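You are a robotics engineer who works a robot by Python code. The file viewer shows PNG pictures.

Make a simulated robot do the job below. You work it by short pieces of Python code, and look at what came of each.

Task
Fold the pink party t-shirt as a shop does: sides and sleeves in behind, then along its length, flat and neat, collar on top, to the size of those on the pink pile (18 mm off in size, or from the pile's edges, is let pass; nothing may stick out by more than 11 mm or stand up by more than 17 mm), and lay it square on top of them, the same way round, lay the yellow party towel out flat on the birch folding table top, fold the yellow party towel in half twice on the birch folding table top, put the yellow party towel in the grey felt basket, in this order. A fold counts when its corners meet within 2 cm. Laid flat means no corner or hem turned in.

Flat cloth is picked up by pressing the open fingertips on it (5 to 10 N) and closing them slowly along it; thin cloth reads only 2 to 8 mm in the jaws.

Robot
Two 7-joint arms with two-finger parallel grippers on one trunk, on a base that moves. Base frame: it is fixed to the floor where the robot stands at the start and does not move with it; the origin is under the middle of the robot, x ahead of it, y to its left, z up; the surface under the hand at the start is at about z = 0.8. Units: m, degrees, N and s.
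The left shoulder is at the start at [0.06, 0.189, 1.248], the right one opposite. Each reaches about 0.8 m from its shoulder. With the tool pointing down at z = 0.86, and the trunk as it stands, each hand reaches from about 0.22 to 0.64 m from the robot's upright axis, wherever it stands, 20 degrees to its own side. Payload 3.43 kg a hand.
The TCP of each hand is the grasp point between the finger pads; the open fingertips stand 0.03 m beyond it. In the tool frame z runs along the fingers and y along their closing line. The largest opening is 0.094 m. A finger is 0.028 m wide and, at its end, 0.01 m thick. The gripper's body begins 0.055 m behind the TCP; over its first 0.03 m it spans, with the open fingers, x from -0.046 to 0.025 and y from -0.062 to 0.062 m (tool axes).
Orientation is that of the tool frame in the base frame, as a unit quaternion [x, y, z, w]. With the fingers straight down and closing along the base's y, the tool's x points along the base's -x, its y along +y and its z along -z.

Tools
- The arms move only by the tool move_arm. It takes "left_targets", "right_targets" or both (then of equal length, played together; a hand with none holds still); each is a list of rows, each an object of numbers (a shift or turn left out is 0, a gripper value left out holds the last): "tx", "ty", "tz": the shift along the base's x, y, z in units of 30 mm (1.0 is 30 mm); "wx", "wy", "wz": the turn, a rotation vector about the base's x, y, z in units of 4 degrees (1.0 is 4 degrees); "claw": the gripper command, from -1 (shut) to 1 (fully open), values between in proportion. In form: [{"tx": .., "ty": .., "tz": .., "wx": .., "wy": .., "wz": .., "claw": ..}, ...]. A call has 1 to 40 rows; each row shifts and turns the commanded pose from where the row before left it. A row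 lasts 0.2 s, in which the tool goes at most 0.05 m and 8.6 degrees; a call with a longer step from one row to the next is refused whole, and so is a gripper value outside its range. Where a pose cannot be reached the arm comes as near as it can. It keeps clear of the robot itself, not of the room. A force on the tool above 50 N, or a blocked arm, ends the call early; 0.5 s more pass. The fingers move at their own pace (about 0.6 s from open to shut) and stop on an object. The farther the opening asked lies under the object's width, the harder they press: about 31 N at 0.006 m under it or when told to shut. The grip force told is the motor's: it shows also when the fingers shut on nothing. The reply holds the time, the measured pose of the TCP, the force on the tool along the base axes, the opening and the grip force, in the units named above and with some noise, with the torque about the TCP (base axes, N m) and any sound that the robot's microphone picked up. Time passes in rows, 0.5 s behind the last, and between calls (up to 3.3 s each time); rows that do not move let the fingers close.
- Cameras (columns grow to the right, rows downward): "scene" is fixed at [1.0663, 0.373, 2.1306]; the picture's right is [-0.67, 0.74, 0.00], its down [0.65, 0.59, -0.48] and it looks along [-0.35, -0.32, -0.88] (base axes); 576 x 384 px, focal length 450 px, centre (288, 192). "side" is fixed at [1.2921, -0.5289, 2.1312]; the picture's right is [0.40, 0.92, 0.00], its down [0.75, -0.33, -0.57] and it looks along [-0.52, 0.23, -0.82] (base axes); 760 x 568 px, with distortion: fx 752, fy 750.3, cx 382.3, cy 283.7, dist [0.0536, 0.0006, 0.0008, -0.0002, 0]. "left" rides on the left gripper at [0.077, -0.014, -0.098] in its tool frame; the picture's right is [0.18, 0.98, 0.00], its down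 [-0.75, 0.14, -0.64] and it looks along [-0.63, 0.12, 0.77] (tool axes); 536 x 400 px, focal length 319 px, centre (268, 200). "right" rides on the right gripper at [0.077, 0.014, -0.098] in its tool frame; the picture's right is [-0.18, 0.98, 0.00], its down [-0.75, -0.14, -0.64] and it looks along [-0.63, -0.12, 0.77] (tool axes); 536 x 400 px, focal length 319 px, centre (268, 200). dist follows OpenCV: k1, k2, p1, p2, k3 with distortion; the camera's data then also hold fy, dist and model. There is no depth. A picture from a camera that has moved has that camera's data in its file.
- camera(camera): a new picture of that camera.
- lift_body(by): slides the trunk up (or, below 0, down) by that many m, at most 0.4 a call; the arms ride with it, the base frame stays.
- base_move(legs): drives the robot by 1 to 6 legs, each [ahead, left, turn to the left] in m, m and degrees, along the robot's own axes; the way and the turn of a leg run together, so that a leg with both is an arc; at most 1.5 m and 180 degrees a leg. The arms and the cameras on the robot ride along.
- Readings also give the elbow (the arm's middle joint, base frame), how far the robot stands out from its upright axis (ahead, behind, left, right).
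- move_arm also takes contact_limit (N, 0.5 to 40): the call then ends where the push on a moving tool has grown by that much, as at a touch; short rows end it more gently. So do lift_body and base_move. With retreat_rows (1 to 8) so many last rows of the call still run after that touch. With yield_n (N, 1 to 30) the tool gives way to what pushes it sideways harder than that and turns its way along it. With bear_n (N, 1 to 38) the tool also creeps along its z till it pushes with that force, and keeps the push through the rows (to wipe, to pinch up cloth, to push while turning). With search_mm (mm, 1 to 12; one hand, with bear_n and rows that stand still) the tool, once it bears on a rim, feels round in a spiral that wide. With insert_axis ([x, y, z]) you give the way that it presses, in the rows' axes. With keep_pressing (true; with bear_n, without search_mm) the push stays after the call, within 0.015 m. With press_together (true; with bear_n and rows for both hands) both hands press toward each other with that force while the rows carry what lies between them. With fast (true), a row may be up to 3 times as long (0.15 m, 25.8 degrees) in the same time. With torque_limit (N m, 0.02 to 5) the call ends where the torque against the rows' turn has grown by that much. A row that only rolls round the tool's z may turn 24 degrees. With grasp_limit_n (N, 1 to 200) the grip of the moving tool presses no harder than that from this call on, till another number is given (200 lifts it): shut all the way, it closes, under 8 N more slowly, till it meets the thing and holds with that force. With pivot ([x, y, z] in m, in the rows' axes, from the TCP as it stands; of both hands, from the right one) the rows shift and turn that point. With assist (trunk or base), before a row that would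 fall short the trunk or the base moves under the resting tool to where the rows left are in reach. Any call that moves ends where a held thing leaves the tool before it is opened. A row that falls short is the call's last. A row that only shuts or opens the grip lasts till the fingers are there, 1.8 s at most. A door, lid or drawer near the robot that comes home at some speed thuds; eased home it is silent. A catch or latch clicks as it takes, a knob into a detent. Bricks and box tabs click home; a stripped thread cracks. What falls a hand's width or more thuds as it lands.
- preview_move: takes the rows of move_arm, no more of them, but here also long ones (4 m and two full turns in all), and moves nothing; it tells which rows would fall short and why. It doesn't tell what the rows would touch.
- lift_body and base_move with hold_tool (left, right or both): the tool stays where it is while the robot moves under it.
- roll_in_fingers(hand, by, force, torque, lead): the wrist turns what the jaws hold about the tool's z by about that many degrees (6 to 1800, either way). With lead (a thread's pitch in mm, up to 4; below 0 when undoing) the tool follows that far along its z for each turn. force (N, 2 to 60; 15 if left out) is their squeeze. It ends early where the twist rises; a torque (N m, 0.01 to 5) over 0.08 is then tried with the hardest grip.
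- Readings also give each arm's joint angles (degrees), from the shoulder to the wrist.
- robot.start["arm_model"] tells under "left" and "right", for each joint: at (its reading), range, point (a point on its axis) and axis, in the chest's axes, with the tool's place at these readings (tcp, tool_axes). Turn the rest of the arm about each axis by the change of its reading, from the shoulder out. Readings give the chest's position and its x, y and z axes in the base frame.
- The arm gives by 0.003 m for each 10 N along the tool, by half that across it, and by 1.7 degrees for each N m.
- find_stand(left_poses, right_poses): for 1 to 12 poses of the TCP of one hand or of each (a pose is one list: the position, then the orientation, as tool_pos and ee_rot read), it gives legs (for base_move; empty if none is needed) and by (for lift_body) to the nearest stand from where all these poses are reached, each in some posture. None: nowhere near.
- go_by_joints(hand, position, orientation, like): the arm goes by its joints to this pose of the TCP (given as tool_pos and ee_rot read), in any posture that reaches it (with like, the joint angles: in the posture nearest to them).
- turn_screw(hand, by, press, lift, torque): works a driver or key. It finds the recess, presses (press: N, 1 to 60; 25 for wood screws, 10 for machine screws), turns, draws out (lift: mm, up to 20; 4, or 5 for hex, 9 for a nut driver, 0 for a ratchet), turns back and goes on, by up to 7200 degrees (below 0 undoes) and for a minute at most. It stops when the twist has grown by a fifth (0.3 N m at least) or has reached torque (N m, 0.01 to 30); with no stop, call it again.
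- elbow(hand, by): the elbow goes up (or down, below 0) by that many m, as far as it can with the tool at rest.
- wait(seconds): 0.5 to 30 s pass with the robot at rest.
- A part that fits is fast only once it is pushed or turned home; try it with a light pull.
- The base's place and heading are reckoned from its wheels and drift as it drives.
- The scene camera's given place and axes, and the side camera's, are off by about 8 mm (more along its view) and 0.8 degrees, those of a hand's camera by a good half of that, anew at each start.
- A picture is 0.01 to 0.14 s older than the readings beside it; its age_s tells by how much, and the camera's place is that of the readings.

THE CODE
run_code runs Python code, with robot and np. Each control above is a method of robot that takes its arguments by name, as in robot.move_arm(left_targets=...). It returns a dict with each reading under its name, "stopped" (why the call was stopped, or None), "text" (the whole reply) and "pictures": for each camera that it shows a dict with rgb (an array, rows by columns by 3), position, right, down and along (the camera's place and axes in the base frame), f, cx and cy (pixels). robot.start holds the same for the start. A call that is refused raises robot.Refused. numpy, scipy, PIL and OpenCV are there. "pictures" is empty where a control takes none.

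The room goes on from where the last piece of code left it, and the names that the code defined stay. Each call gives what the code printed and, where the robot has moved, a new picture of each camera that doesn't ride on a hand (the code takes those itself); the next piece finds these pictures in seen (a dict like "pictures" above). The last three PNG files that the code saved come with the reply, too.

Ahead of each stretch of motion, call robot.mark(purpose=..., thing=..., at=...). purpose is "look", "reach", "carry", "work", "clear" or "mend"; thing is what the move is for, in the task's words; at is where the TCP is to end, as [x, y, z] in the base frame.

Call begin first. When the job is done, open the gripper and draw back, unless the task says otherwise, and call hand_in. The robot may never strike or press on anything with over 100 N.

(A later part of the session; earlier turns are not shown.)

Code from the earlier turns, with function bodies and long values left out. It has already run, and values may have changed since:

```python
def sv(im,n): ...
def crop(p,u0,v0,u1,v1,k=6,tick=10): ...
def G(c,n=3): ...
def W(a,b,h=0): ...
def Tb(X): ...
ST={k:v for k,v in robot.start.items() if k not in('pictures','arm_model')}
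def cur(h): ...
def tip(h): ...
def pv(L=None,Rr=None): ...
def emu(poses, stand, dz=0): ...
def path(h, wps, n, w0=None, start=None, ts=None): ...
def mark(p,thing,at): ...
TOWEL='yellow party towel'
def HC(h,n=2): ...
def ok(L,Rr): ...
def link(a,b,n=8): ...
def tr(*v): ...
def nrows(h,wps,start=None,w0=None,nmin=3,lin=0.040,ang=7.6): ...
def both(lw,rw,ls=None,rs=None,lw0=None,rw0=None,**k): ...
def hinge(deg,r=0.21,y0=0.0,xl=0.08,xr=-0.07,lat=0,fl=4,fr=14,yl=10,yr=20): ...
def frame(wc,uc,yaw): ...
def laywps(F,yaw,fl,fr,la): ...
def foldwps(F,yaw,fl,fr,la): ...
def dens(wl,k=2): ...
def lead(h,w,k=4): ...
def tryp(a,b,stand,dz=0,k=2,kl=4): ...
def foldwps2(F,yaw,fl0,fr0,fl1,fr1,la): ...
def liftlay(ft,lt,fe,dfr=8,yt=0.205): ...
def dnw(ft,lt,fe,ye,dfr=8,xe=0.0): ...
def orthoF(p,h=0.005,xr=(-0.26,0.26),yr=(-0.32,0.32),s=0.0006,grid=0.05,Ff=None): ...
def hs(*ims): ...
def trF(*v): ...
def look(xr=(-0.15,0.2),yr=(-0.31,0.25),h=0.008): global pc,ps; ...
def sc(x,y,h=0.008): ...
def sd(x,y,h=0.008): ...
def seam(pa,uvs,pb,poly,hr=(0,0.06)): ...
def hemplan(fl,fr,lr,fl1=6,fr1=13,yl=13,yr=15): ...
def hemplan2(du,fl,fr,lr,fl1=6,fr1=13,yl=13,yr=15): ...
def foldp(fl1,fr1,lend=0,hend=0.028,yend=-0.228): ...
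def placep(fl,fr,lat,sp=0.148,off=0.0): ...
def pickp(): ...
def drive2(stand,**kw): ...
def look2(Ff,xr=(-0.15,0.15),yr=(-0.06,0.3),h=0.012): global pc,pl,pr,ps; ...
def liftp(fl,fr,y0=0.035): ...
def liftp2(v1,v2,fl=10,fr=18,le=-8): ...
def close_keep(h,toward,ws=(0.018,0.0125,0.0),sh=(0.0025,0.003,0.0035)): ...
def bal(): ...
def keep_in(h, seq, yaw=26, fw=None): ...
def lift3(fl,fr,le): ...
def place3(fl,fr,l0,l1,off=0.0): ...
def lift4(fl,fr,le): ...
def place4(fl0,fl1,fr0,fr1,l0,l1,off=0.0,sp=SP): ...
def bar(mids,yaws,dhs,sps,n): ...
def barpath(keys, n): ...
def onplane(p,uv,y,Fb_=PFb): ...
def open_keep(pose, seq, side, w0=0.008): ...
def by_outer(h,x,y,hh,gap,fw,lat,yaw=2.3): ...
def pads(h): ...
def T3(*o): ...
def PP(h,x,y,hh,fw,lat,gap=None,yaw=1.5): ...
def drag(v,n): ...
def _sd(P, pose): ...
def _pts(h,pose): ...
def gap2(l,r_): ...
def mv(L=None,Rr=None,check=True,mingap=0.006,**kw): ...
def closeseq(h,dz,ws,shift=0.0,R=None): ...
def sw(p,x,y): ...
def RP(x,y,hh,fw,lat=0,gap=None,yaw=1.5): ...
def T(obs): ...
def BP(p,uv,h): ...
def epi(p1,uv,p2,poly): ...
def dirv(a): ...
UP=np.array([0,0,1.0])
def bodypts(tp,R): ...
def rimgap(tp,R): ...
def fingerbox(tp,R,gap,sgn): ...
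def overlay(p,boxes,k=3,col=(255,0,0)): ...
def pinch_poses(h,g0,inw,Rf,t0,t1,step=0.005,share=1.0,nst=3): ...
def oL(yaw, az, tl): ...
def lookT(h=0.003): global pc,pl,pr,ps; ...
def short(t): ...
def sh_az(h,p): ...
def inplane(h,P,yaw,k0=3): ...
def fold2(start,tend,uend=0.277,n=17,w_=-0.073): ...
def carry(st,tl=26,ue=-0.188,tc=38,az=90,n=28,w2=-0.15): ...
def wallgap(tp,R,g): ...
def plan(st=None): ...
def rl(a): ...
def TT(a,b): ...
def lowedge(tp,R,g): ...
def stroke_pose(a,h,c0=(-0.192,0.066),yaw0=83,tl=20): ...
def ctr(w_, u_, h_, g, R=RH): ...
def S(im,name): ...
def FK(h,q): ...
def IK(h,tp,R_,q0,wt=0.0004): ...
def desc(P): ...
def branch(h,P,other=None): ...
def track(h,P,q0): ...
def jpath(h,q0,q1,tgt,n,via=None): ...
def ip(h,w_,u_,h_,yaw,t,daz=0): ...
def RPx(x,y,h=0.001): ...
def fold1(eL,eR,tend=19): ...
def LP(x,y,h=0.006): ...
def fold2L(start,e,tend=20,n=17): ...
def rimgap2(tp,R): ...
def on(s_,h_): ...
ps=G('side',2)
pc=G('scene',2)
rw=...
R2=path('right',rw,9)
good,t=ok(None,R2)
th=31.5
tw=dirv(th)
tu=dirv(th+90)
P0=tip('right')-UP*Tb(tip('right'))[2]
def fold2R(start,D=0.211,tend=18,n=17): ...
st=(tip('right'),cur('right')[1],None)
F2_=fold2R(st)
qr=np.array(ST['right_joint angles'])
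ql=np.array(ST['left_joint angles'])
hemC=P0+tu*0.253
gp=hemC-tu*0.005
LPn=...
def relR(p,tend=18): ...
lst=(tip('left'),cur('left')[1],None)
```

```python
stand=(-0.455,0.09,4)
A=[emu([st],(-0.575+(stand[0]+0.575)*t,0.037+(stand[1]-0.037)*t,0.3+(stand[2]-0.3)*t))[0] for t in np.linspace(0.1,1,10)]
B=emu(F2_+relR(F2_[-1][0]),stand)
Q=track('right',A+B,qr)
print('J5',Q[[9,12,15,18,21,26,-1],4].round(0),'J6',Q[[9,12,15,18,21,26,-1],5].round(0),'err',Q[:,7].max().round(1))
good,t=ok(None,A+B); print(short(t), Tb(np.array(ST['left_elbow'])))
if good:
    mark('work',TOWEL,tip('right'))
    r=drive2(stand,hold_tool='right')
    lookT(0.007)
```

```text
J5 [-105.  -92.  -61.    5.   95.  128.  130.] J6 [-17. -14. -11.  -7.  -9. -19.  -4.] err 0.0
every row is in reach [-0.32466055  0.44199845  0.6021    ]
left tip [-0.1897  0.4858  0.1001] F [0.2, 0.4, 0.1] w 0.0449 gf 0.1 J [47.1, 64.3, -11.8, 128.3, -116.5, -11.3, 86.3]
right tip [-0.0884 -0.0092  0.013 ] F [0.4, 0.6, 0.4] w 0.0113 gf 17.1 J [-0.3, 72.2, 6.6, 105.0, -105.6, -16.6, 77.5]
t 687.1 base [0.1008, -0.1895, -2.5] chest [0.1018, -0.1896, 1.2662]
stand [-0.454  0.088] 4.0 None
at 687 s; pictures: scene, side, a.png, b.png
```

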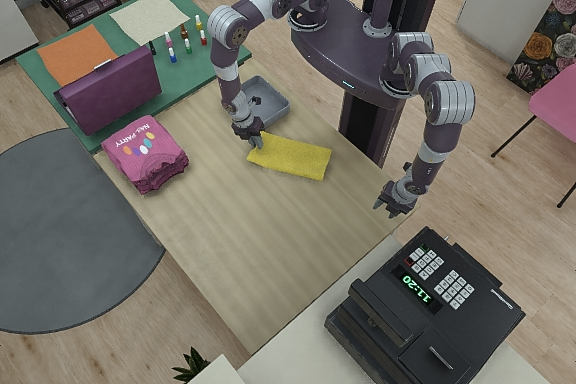

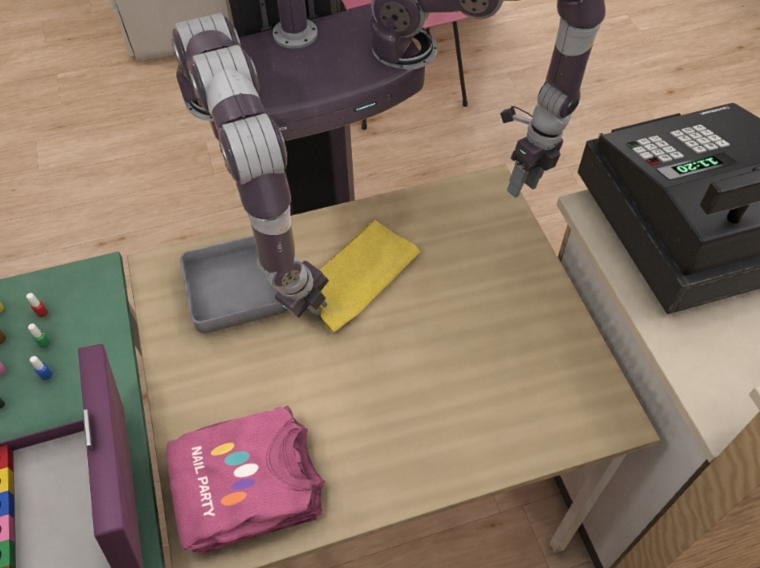

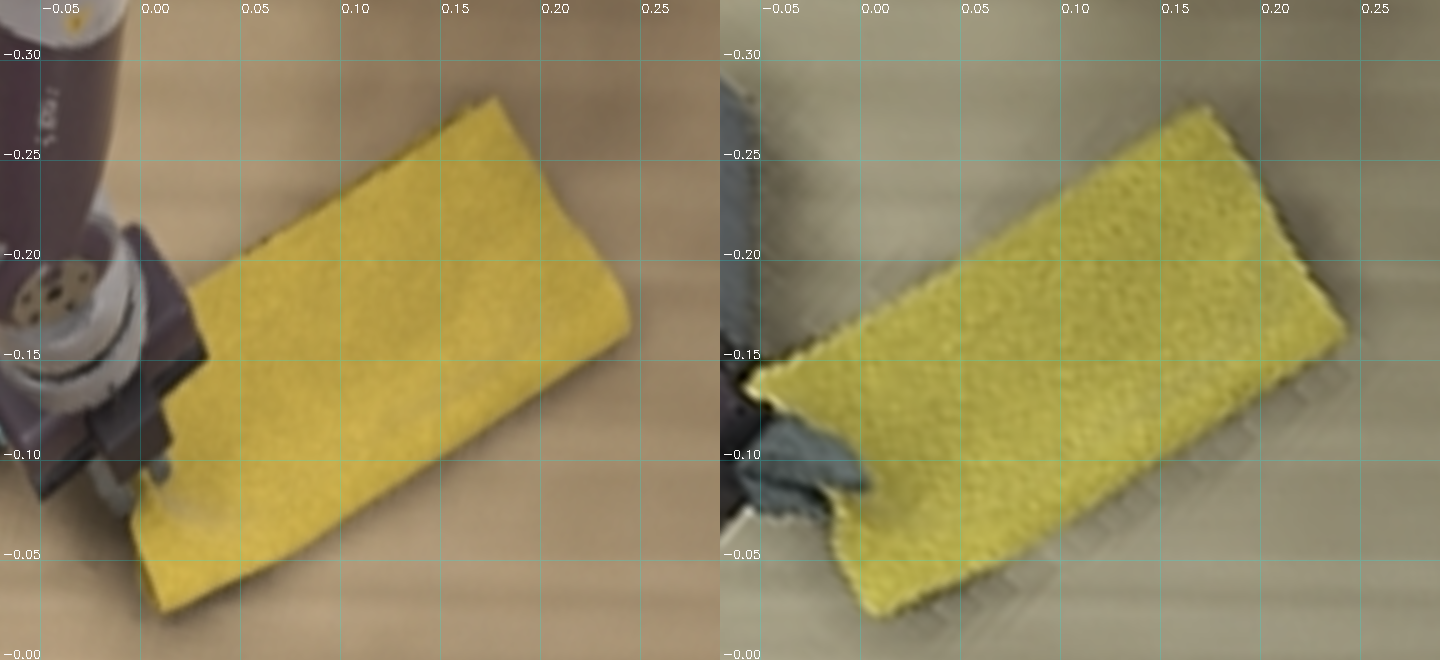

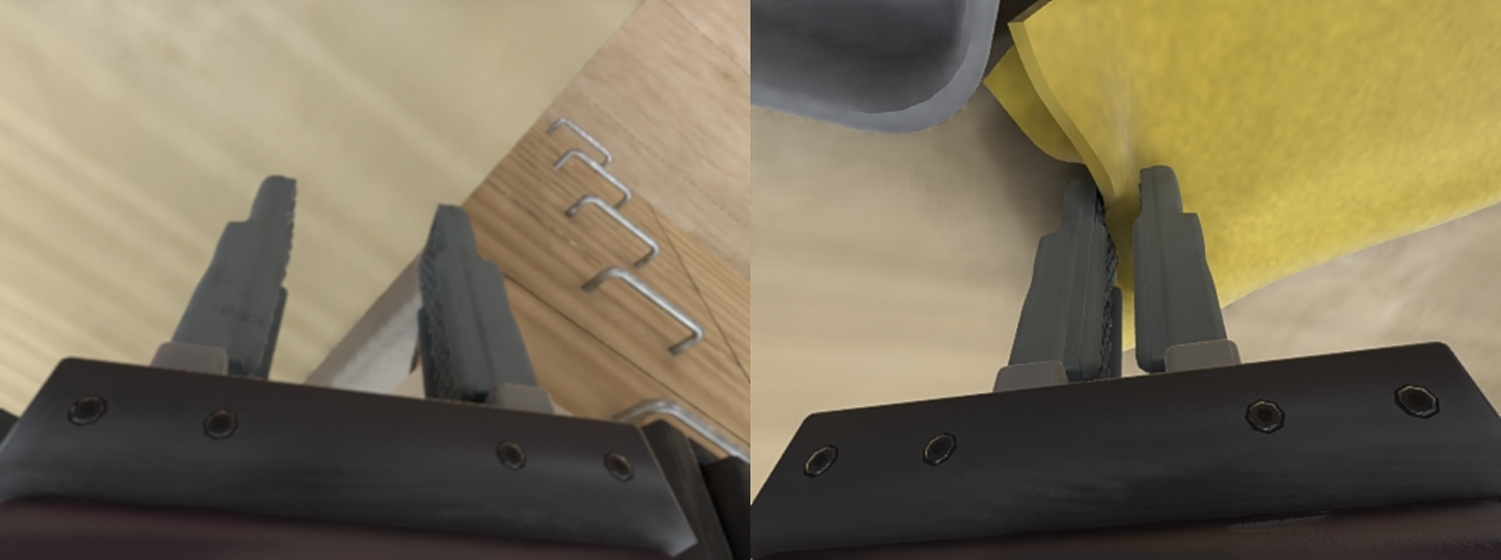

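```python
P0=tip('right')-UP*Tb(tip('right'))[2]
st=(tip('right'),cur('right')[1],None)
F2_=fold2R(st,D=0.211,n=18)
hh=[Tb(a[0])[2] for a in F2_]; print(np.round(hh,3))
k=16
good,t=ok(None,F2_); print(short(t))
if good:
    mark('work',TOWEL,F2_[-1][0])
    r=mv(None,F2_[:k]); print(r['stopped'])
    kt=dict(wr=(-0.31,-0.05),ur=(0.02,0.28),s=0.0004)
    lookT(0.01)
```

```text
[0.02  0.028 0.038 0.049 0.062 0.072 0.079 0.084 0.087 0.086 0.081 0.074 0.066 0.056 0.045 0.036 0.028 0.021]
every row is in reach
left tip [-0.1898  0.4863  0.0999] F [0.5, 0.6, 0.0] w 0.0449 gf 0.0 J [46.8, 64.3, -11.8, 128.3, -116.4, -11.3, 86.4]
right tip [-0.196   0.1648  0.0359] F [-0.3, 0.4, 0.7] w 0.0116 gf 17.5 J [-60.7, 53.4, 35.3, 85.6, -43.9, 19.8, 76.1]
t 690.6 base [0.1006, -0.1895, -2.5] chest [0.1008, -0.1878, 1.2662]
None
at 691 s; pictures: scene, side, a.png, b.png
```

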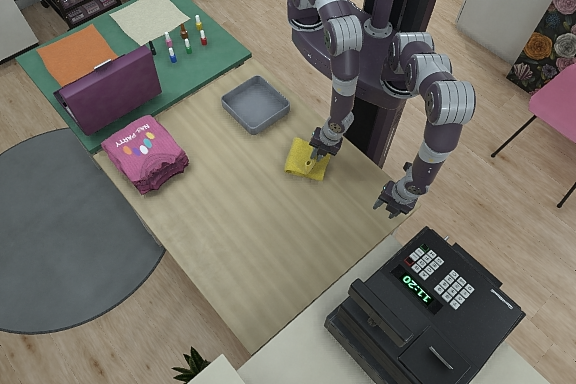

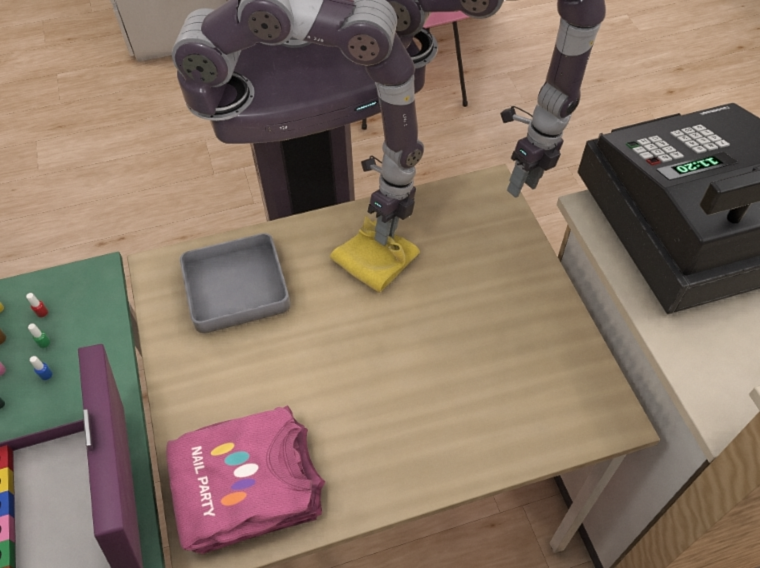

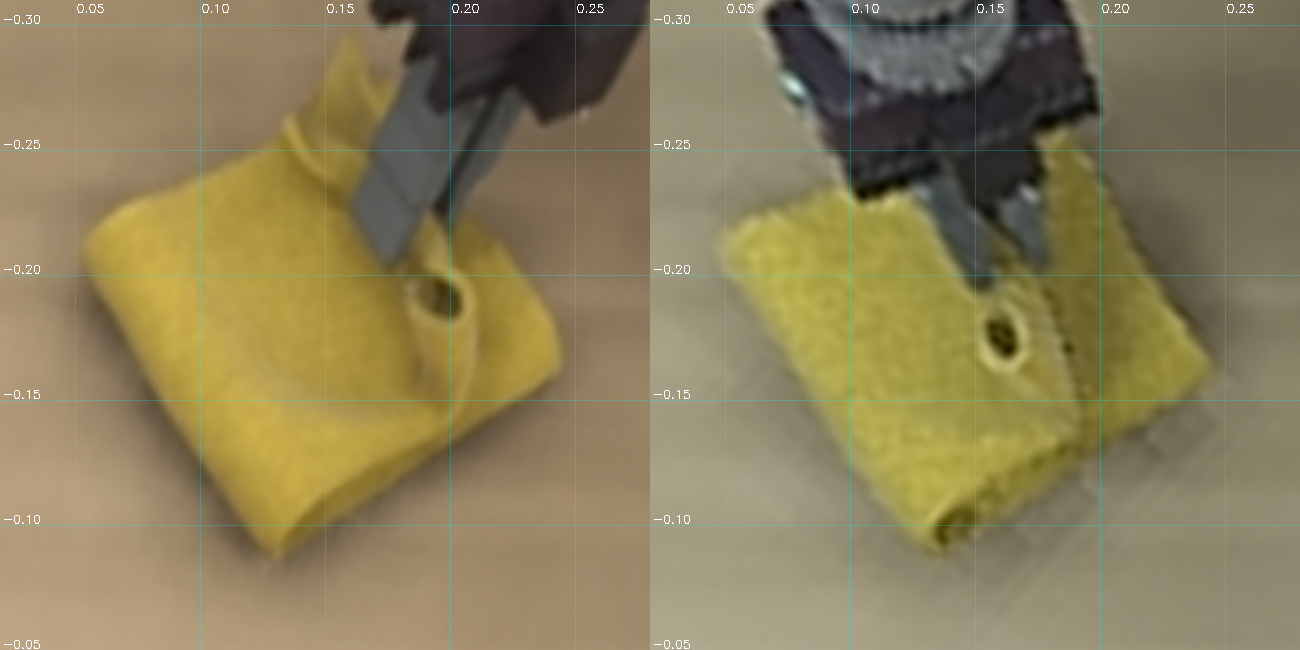

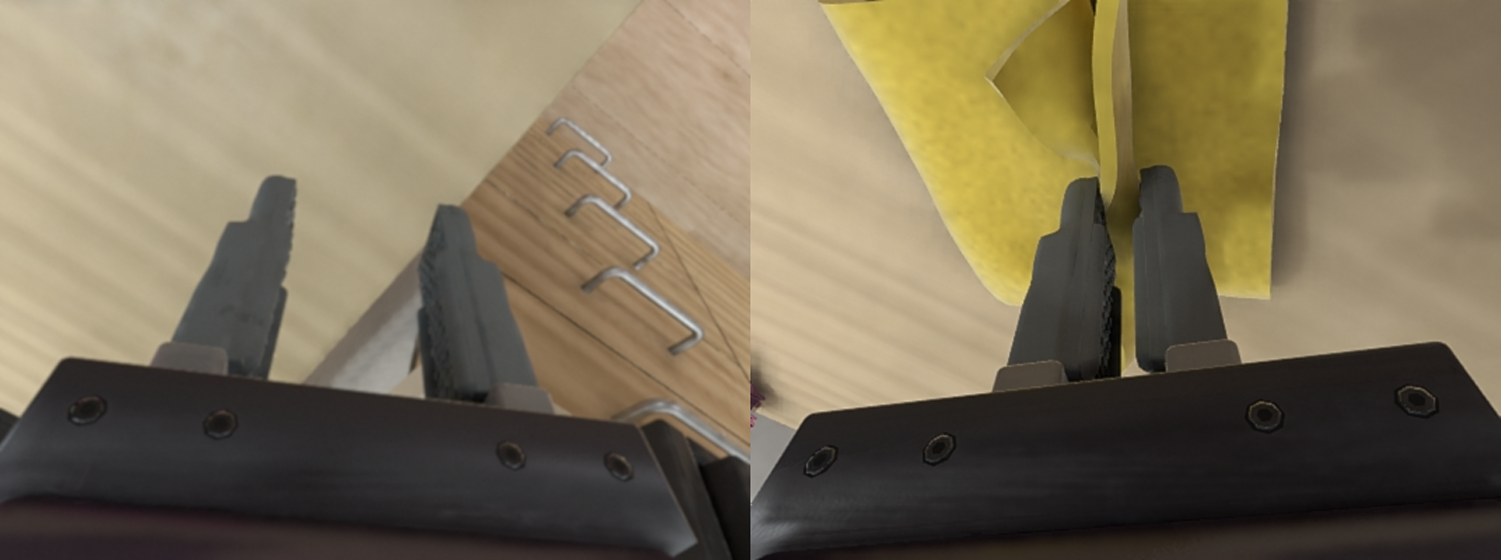

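```python
def st_(X): X=np.asarray(X); return np.round([X[0]*np.cos(np.radians(th))+X[1]*np.sin(np.radians(th)),-X[0]*np.sin(np.radians(th))+X[1]*np.cos(np.radians(th)),X[2]],4)
print('tip',st_(Tb(tip('right'))))
print('hem',st_(RPx(1287,5,0.004)),st_(RPx(1279,150,0.004)),'far',st_(RPx(1270,298,0.007)))
print('fold near',st_(RPx(819,4,0.012)),'mid',st_(RPx(910,160,0.012)),'far',st_(RPx(1000,300,0.012)))
print('side: fold near',st_(T([(ps,(331,255)),(pc,(285,169))])[0]),'fold far',st_(T([(ps,(379.5,291)),(pc,(304,176))])[0]))
sv(hs(crop(ps,322,205,428,298,7),crop(pc,278,130,338,188,11)),'a.png')
print('L corner',st_([-0.281,0.179,0]),st_([-0.165,0.245,0]))
```

```text
tip [-0.081   0.243   0.0359]
hem [-0.127   0.2892  0.004 ] [-0.0845  0.2887  0.004 ] far [-0.0185  0.2875  0.007 ]
fold near [-0.1488  0.1393  0.012 ] mid [-0.0914  0.1425  0.012 ] far [-0.0109  0.1523  0.012 ]
side: fold near [-0.0957  0.151  -0.0073] fold far [-0.0661  0.2134 -0.0976]
L corner [-0.1461  0.2994  0.    ] [-0.0127  0.2951  0.    ]
at 691 s; pictures: a.png
```

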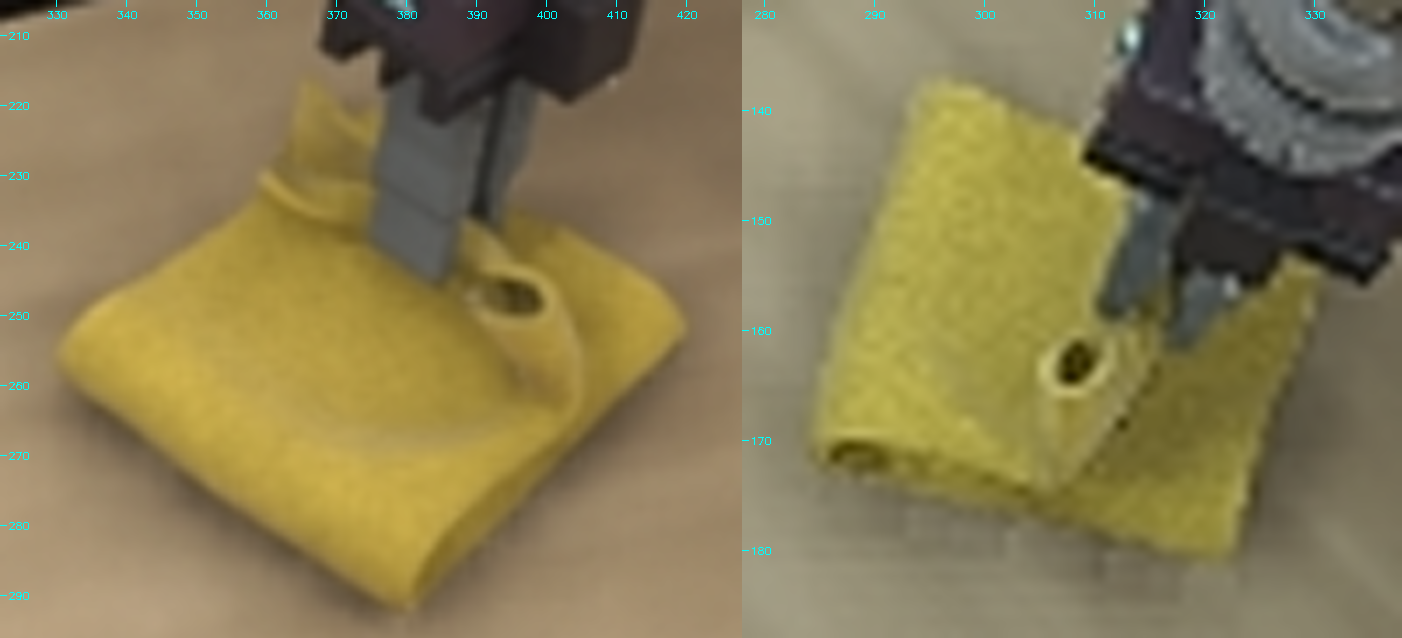

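```python
e=F2_[-1][0]-tw*0.002-tu*0.0005
P=path('right',[(e,oL(th,th+90,-18),None)],3)
seq=[(0.003,0.001,0.020,18),(0.009,0.002,0.034,15),(0.017,0.002,0.048,12),(0.026,0.002,0.05,9),(0.034,0.002,0.05,7)]
P2=[(e+tu*a+UP*b,oL(th,th+90,-t),c) for a,b,c,t in seq]
good,t=ok(None,P+P2); print(short(t),st_(Tb(e)))
if good:
    r=mv(None,P)
    mark('clear',TOWEL,P2[-1][0])
    r=mv(None,P2); print(r['stopped'])
    ps=G('side',4); pc=G('scene',6); pr=HC('right',3)
    sv(hs(crop(ps,322,205,428,298,7),crop(pc,278,130,338,188,11)),'a.png'); sv(np.array(crop(pr,20,0,420,280,3,tick=20)),'b.png')
```

```text
every row is in reach [-0.0822  0.2489  0.021 ]
left tip [-0.1897  0.4861  0.0999] F [0.2, 0.6, 0.0] w 0.0449 gf 0.0 J [46.8, 64.3, -11.8, 128.3, -116.4, -11.3, 86.4]
right tip [-0.1999  0.1692  0.0211] F [-0.1, 1.1, 0.8] w 0.0116 gf 17.5 J [-62.4, 57.7, 33.8, 82.1, -41.9, 22.3, 76.2]
t 691.6 base [0.1006, -0.1895, -2.5] chest [0.1008, -0.188, 1.2662]
left tip [-0.1898  0.4862  0.0998] F [0.4, 0.7, -0.2] w 0.0449 gf 0.0 J [46.8, 64.3, -11.8, 128.3, -116.4, -11.3, 86.4]
right tip [-0.2175  0.1987  0.0235] F [-0.4, 0.4, 0.7] w 0.0505 gf 0.1 J [-61.0, 56.1, 31.7, 87.3, -35.1, 10.1, 68.2]
t 693.2 base [0.1006, -0.1895, -2.5] chest [0.1009, -0.1879, 1.2662]
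None
at 693 s; pictures: scene, side, a.png, b.png
```

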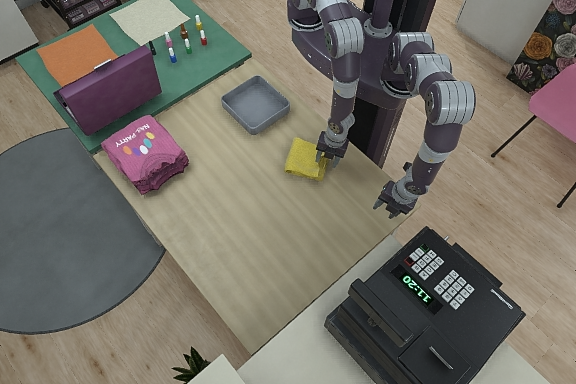

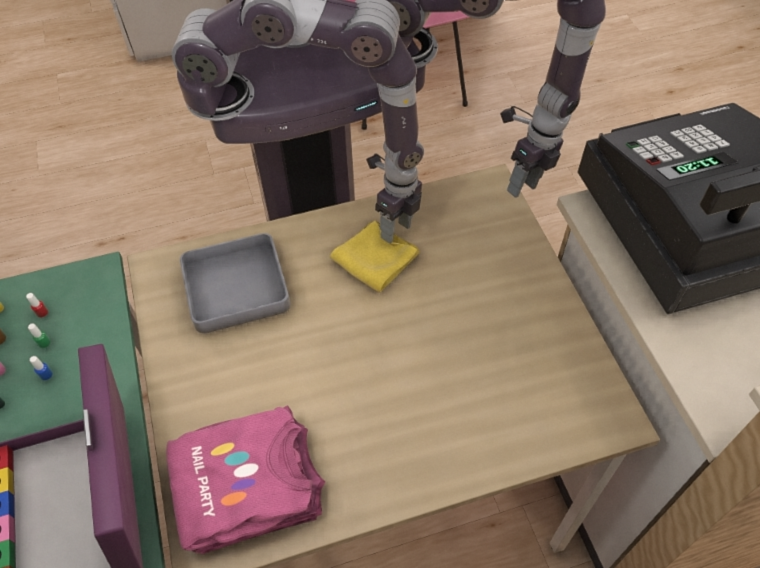

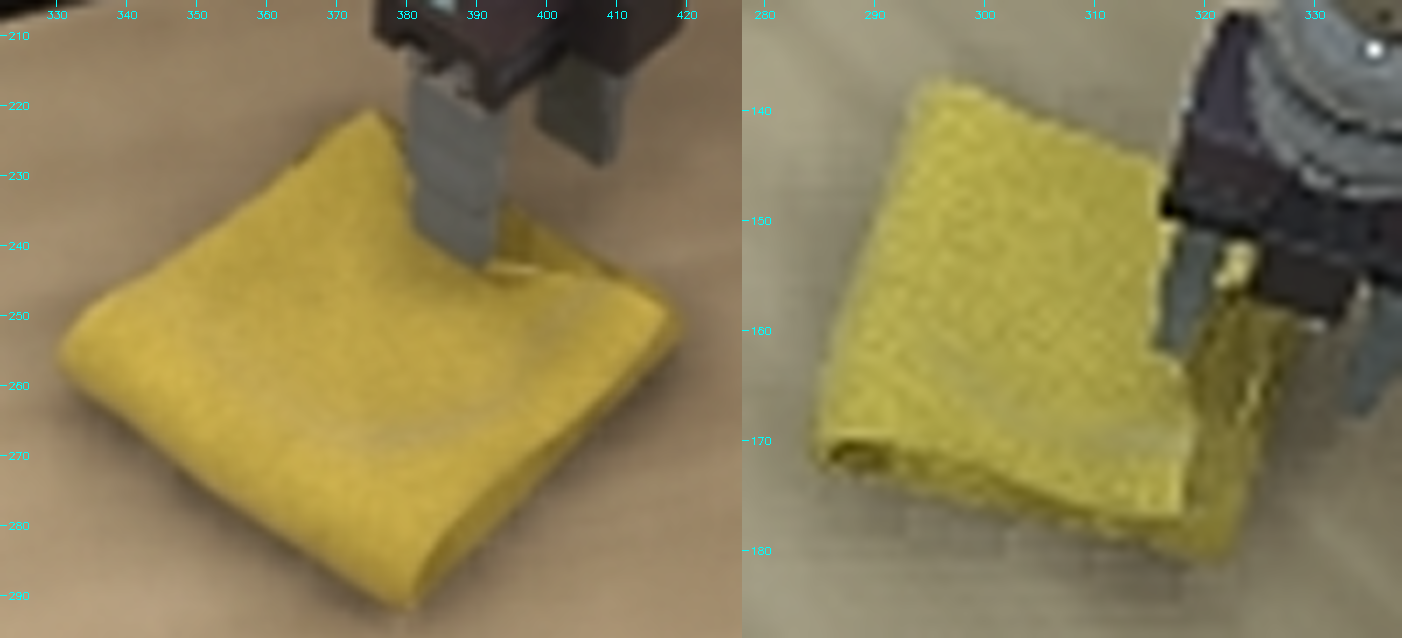

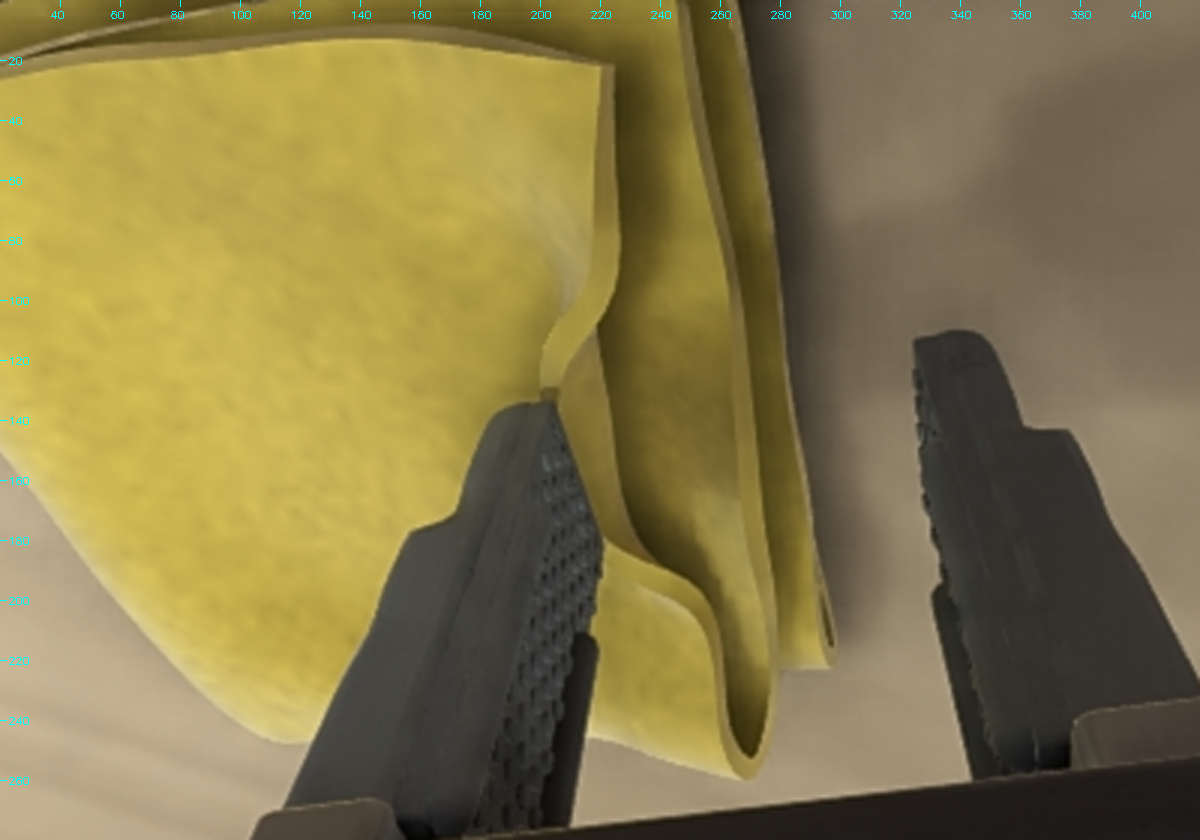

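```python
p=tip('right')
seq=[(0.008,0.000,6),(0.017,0.001,5),(0.025,0.005,4),(0.029,0.018,3),(0.024,0.038,2),(0.012,0.055,1)]
P2=[(p+tu*a+UP*b-tw*0.02*max(0,(b-0.01)/0.045),oL(th,th+90,-t),None) for a,b,t in seq]
good,t=ok(None,P2); print(short(t))
if good:
    mark('clear',TOWEL,P2[-1][0])
    r=mv(None,P2); print(r['stopped'])
    ps=G('side',4); pc=G('scene',6); pr=HC('right',3)
    sv(hs(crop(ps,322,205,428,298,7),crop(pc,278,130,338,188,11)),'a.png'); sv(np.array(crop(pr,20,0,420,280,3,tick=20)),'b.png')
```

```text
every row is in reach
left tip [-0.1896  0.486   0.0998] F [0.0, 0.8, -0.4] w 0.0449 gf 0.1 J [46.8, 64.3, -11.8, 128.3, -116.5, -11.3, 86.5]
right tip [-0.2409  0.1984  0.0783] F [0.0, 0.9, 0.1] w 0.0505 gf 0.1 J [-61.2, 50.5, 20.9, 106.7, -15.8, 2.7, 49.3]
t 694.9 base [0.1006, -0.1896, -2.5] chest [0.1007, -0.1882, 1.2661]
None
at 695 s; pictures: scene, side, a.png, b.png
```

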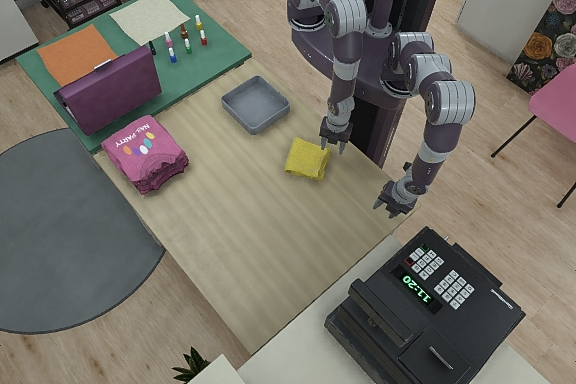

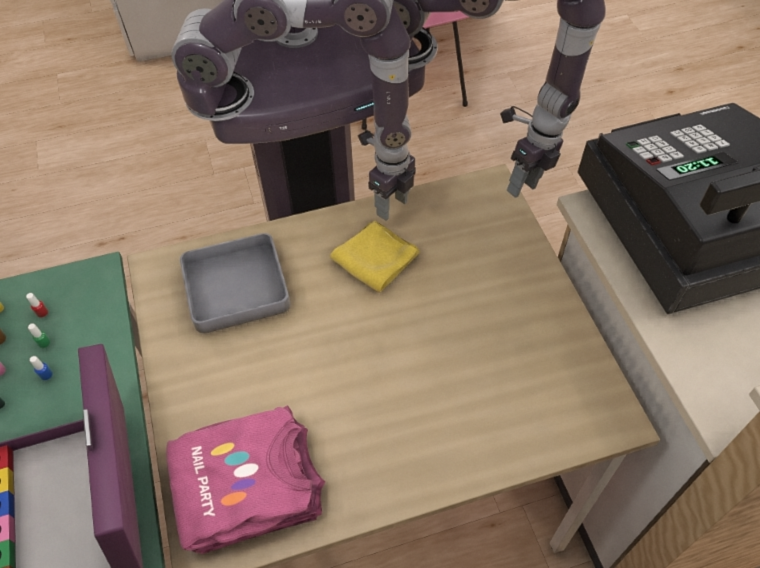

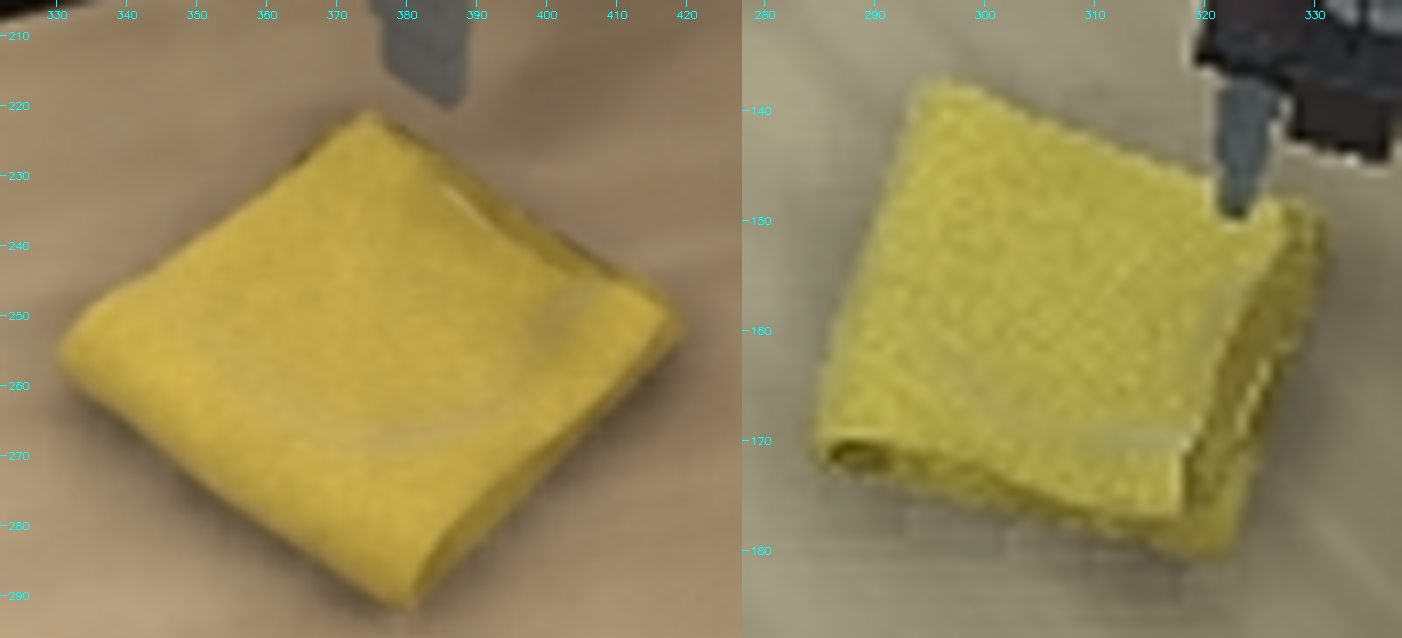

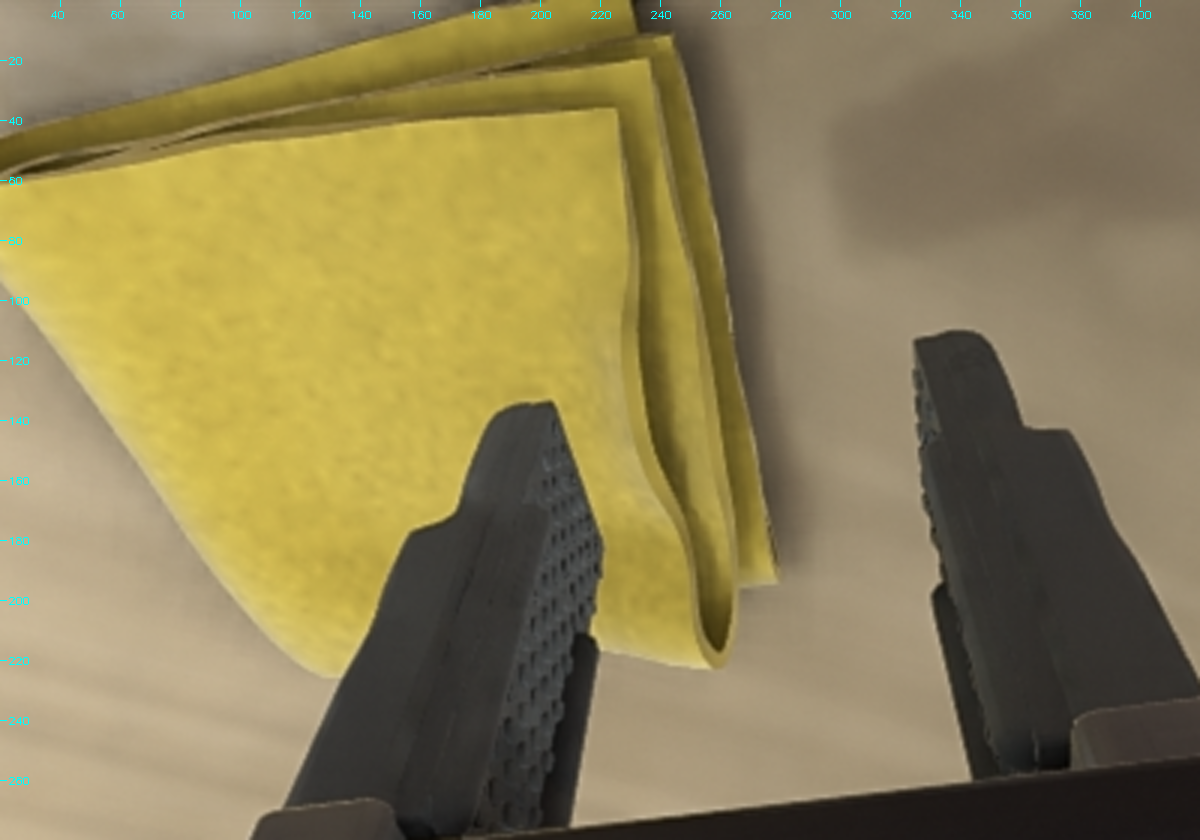

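```python
pr=HC('right',5); ps=G('side',8); pc=G('scene',10)
sv(np.array(crop(pr,170,0,290,90,10)),'b.png')
sv(hs(crop(ps,355,210,400,250,16),crop(pc,312,138,340,165,24)),'a.png')
C=[BP(pr,(u_-1,v_-1),h_) for (u_,v_),h_ in [((229.5,-7),0.001),((243,11.5),0.005),((236,19.5),0.010),((225,36),0.015)]]
for c_ in C: print(st_(c_))
print(np.round([[np.linalg.norm(a-b) for a in C] for b in C],4))
print(st_(Tb(pr['position'])))
```

```text
[-0.1556  0.2826  0.001 ]
[-0.1465  0.2881  0.005 ]
[-0.1443  0.2842  0.01  ]
[-0.1387  0.2771  0.015 ]
[[0.     0.0113 0.0145 0.0226]
 [0.0113 0.     0.0068 0.0169]
 [0.0145 0.0068 0.     0.0103]
 [0.0226 0.0169 0.0103 0.    ]]
[-0.1767  0.3107  0.2027]
at 695 s; pictures: b.png, a.png
```

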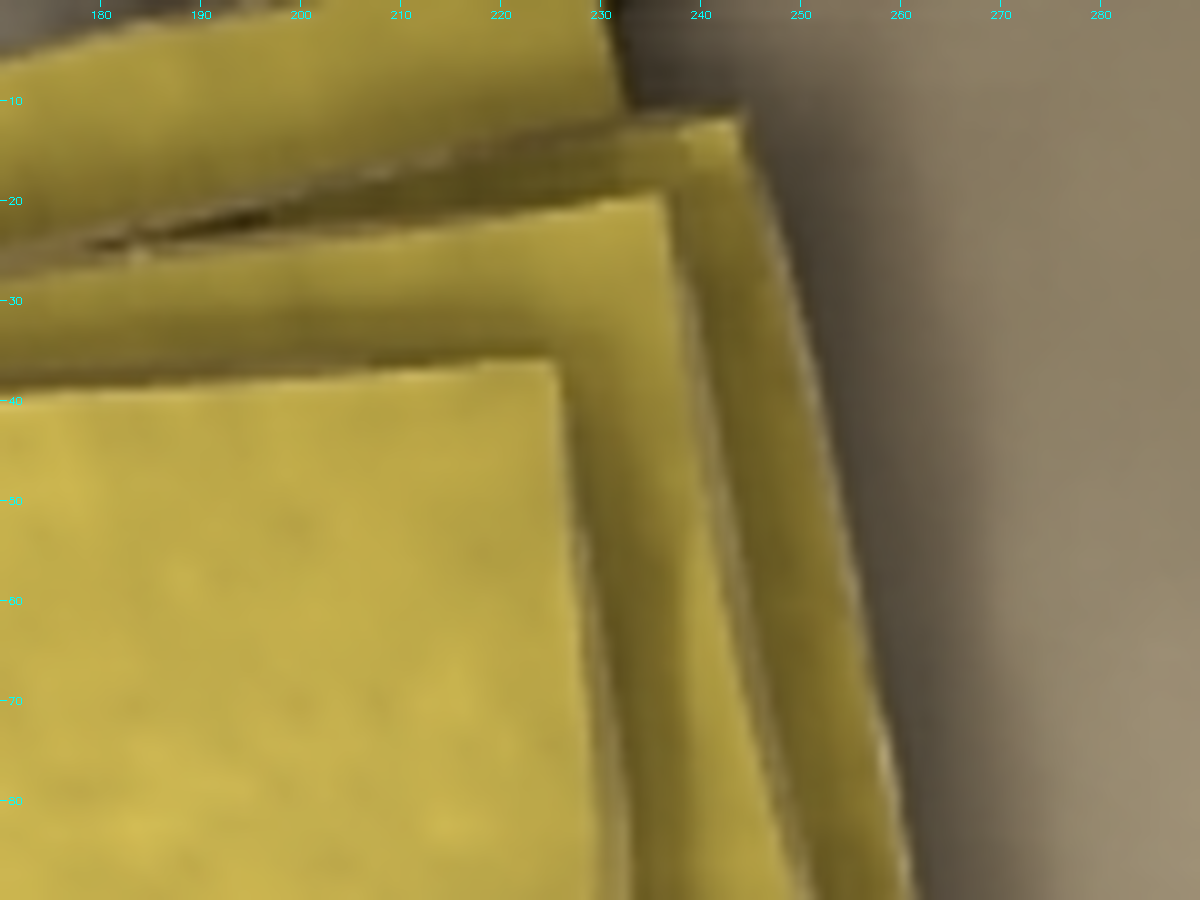

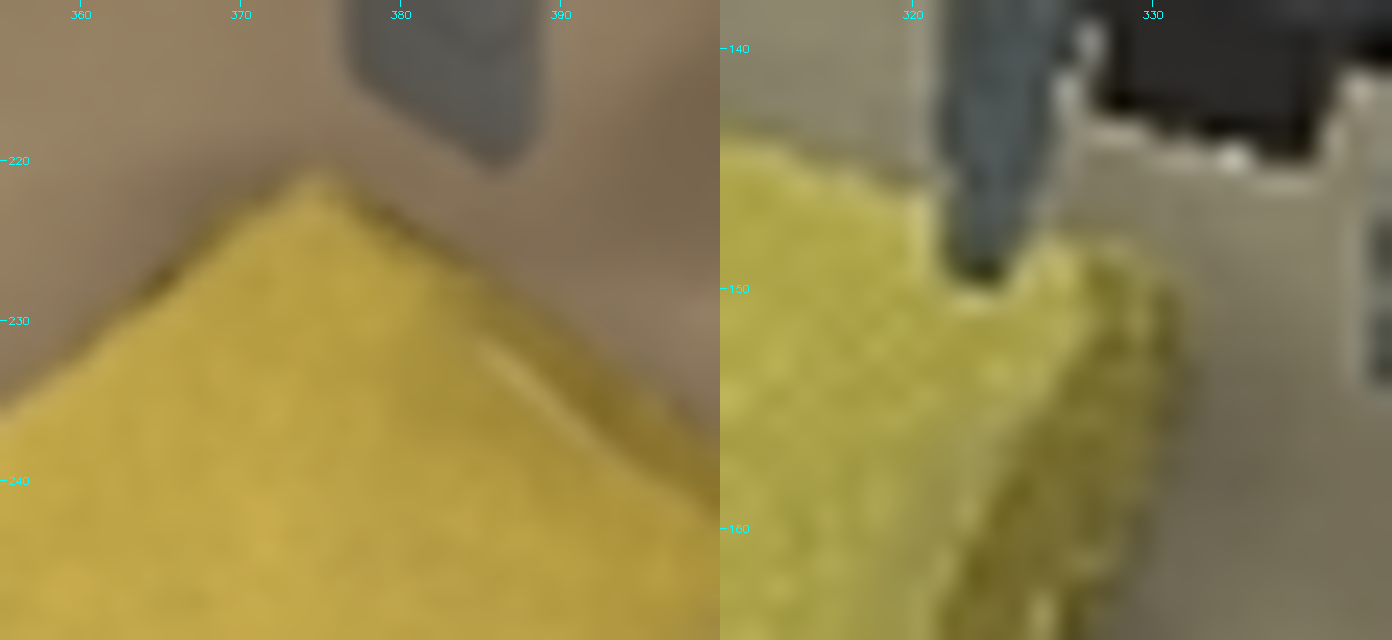

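```python
def tt_(obs): X,e=T(obs); return st_(X),e
print('c4',tt_([(pr,(224,35)),(ps,(375,221.2))]),tt_([(pr,(224,35)),(pc,(326.3,147.7))]))
print('c3',tt_([(pr,(235,18.5)),(pc,(328.7,148.2))]))
print('c2',tt_([(pr,(242,10.5)),(pc,(331,150))]))
print('far top',tt_([(pr,(258,221)),(pc,(318,177.3))]),tt_([(pr,(258,221)),(ps,(417,250))]),'far bottom',tt_([(pr,(278,192)),(pc,(322.5,181))]),tt_([(pr,(278,192)),(ps,(419.5,251))]))
print('lip',st_(epi(ps,(389,235),pr,[(226,40),(230,80),(228,110),(231,140),(240,165)])[0]))
print(np.round(Tb(np.array(ST['chest position'])),3))
```

```text
c4 (array([-0.138 ,  0.2816,  0.0254]), [0.0038, 0.0038]) (array([-0.1398,  0.2752,  0.0202]), [0.0028, 0.0028])
c3 (array([-0.145 ,  0.2826,  0.0138]), [0.0021, 0.0021])
c2 (array([-0.1465,  0.2888,  0.0049]), [0.0006, 0.0006])
far top (array([-0.0103,  0.2737,  0.0265]), [0.0042, 0.0042]) (array([-0.0115,  0.2747,  0.0319]), [0.0051, 0.0051]) far bottom (array([-0.0156,  0.2902,  0.001 ]), [0.004, 0.004]) (array([-0.0169,  0.2909,  0.0073]), [0.005, 0.005])
lip [-0.0809  0.2696  0.035 ]
[-0.455  0.09   0.464]
at 695 s; pictures: none, as the robot has not moved
```

```python
def TW(a,b,h_): return W(0,0,h_)+tw*a+tu*b
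def bylower(e,t,gap):  # pose from the front edge of the lower (+tu) pad
    R_=oL(th,th-90,t); n_=-tu*np.cos(np.radians(t))+UP*np.sin(np.radians(t))
    return (e+n_*gap/2,R_,gap)
tl=36
pre=bylower(TW(-0.09,0.298,0.026),tl,0.032)
P=path('right',[bylower(TW(-0.095,0.305,0.05),22,0.04),pre],8)
X=[bylower(TW(-0.09,0.26,0.021),tl,0.032),bylower(TW(-0.09,0.26,0.021),tl,0.003)]
good,t=ok(None,P+X); print(short(t)); print(track('right',P+X,ST['right_joint angles']).round(0)[[3,7,-1]])
if good:
    mark('mend',TOWEL,X[-1][0])
    r=mv(None,P); print(r['stopped'])
    pr0=pr
    ps=G('side',4); pc=G('scene',6); pr=HC('right',3)
    sv(hs(crop(ps,322,205,428,298,7),crop(pc,278,130,338,188,11)),'a.png'); sv(np.array(crop(pr,100,0,400,280,4,tick=20)),'b.png')
```

```text
right hand: row 4, 5, 6, 7, 8 (row 4: the arm would meet the robot's body; short by 0.007 m and 5.0 degrees; the last pose is in reach with the trunk moved by -0.3 m)
[[-69.  60.  18.  94. -36.  26.  76.   0.]
 [-74.  74.  13.  77. -33.  48.  76.   0.]
 [-72.  75.  15.  79. -37.  44.  79.   0.]]
at 695 s; pictures: scene, side
```

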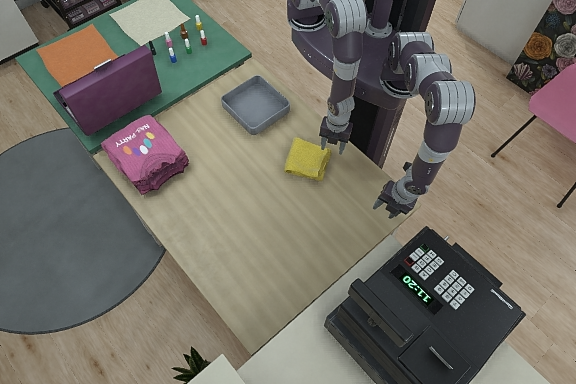

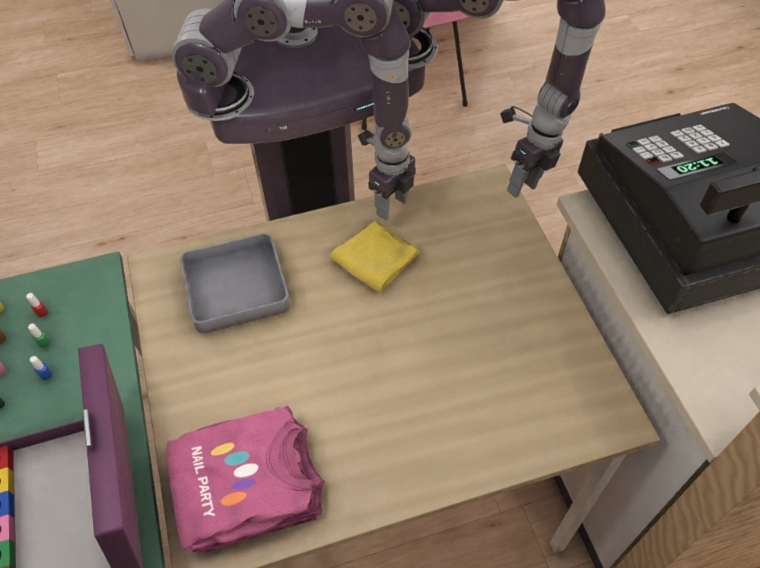

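```python
for tl,tup in [(30,0.287),(27,0.287),(24,0.287)]:
    pre=bylower(TW(-0.088,tup,0.027),tl,0.032)
    P=path('right',[bylower(TW(-0.092,tup+0.008,0.05),tl*0.55,0.04),pre],7)
    X=[bylower(TW(-0.088,0.26,0.021),tl,0.032),bylower(TW(-0.088,0.26,0.021),tl,0.003),bylower(TW(-0.10,0.26,0.04),tl,0.003),bylower(TW(-0.102,0.266,0.02),tl,0.003),bylower(TW(-0.102,0.295,0.025),tl-8,0.03)]
    good,t=ok(None,P+X); print(tl,short(t))
    if good: break
if good:
    mark('mend',TOWEL,X[1][0])
    r=mv(None,P); print(r['stopped'])
    pr0=pr
    ps=G('side',4); pc=G('scene',6); pr=HC('right',3)
    sv(hs(crop(ps,322,205,428,298,7),crop(pc,278,130,338,188,11)),'a.png'); sv(np.array(crop(pr,100,0,400,280,4,tick=20)),'b.png')
```

```text
30 right hand: row 5, 6, 7, 10, 11 (row 5: the arm would meet the robot's body; short by 0.004 m and 2.0 degrees; the last pose is in reach with the trunk moved by -0.25 m)
27 right hand: row 6, 7, 10, 11 (row 6: the arm would meet the robot's body; short by 0.008 m and 4.0 degrees; the last pose is in reach with the trunk moved by -0.25 m)
24 right hand: row 7, 10, 11 (row 7: the arm would meet the robot's body; short by 0.004 m and 2.0 degrees; another posture of the arm reaches the last pose)
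at 695 s; pictures: scene, side
```

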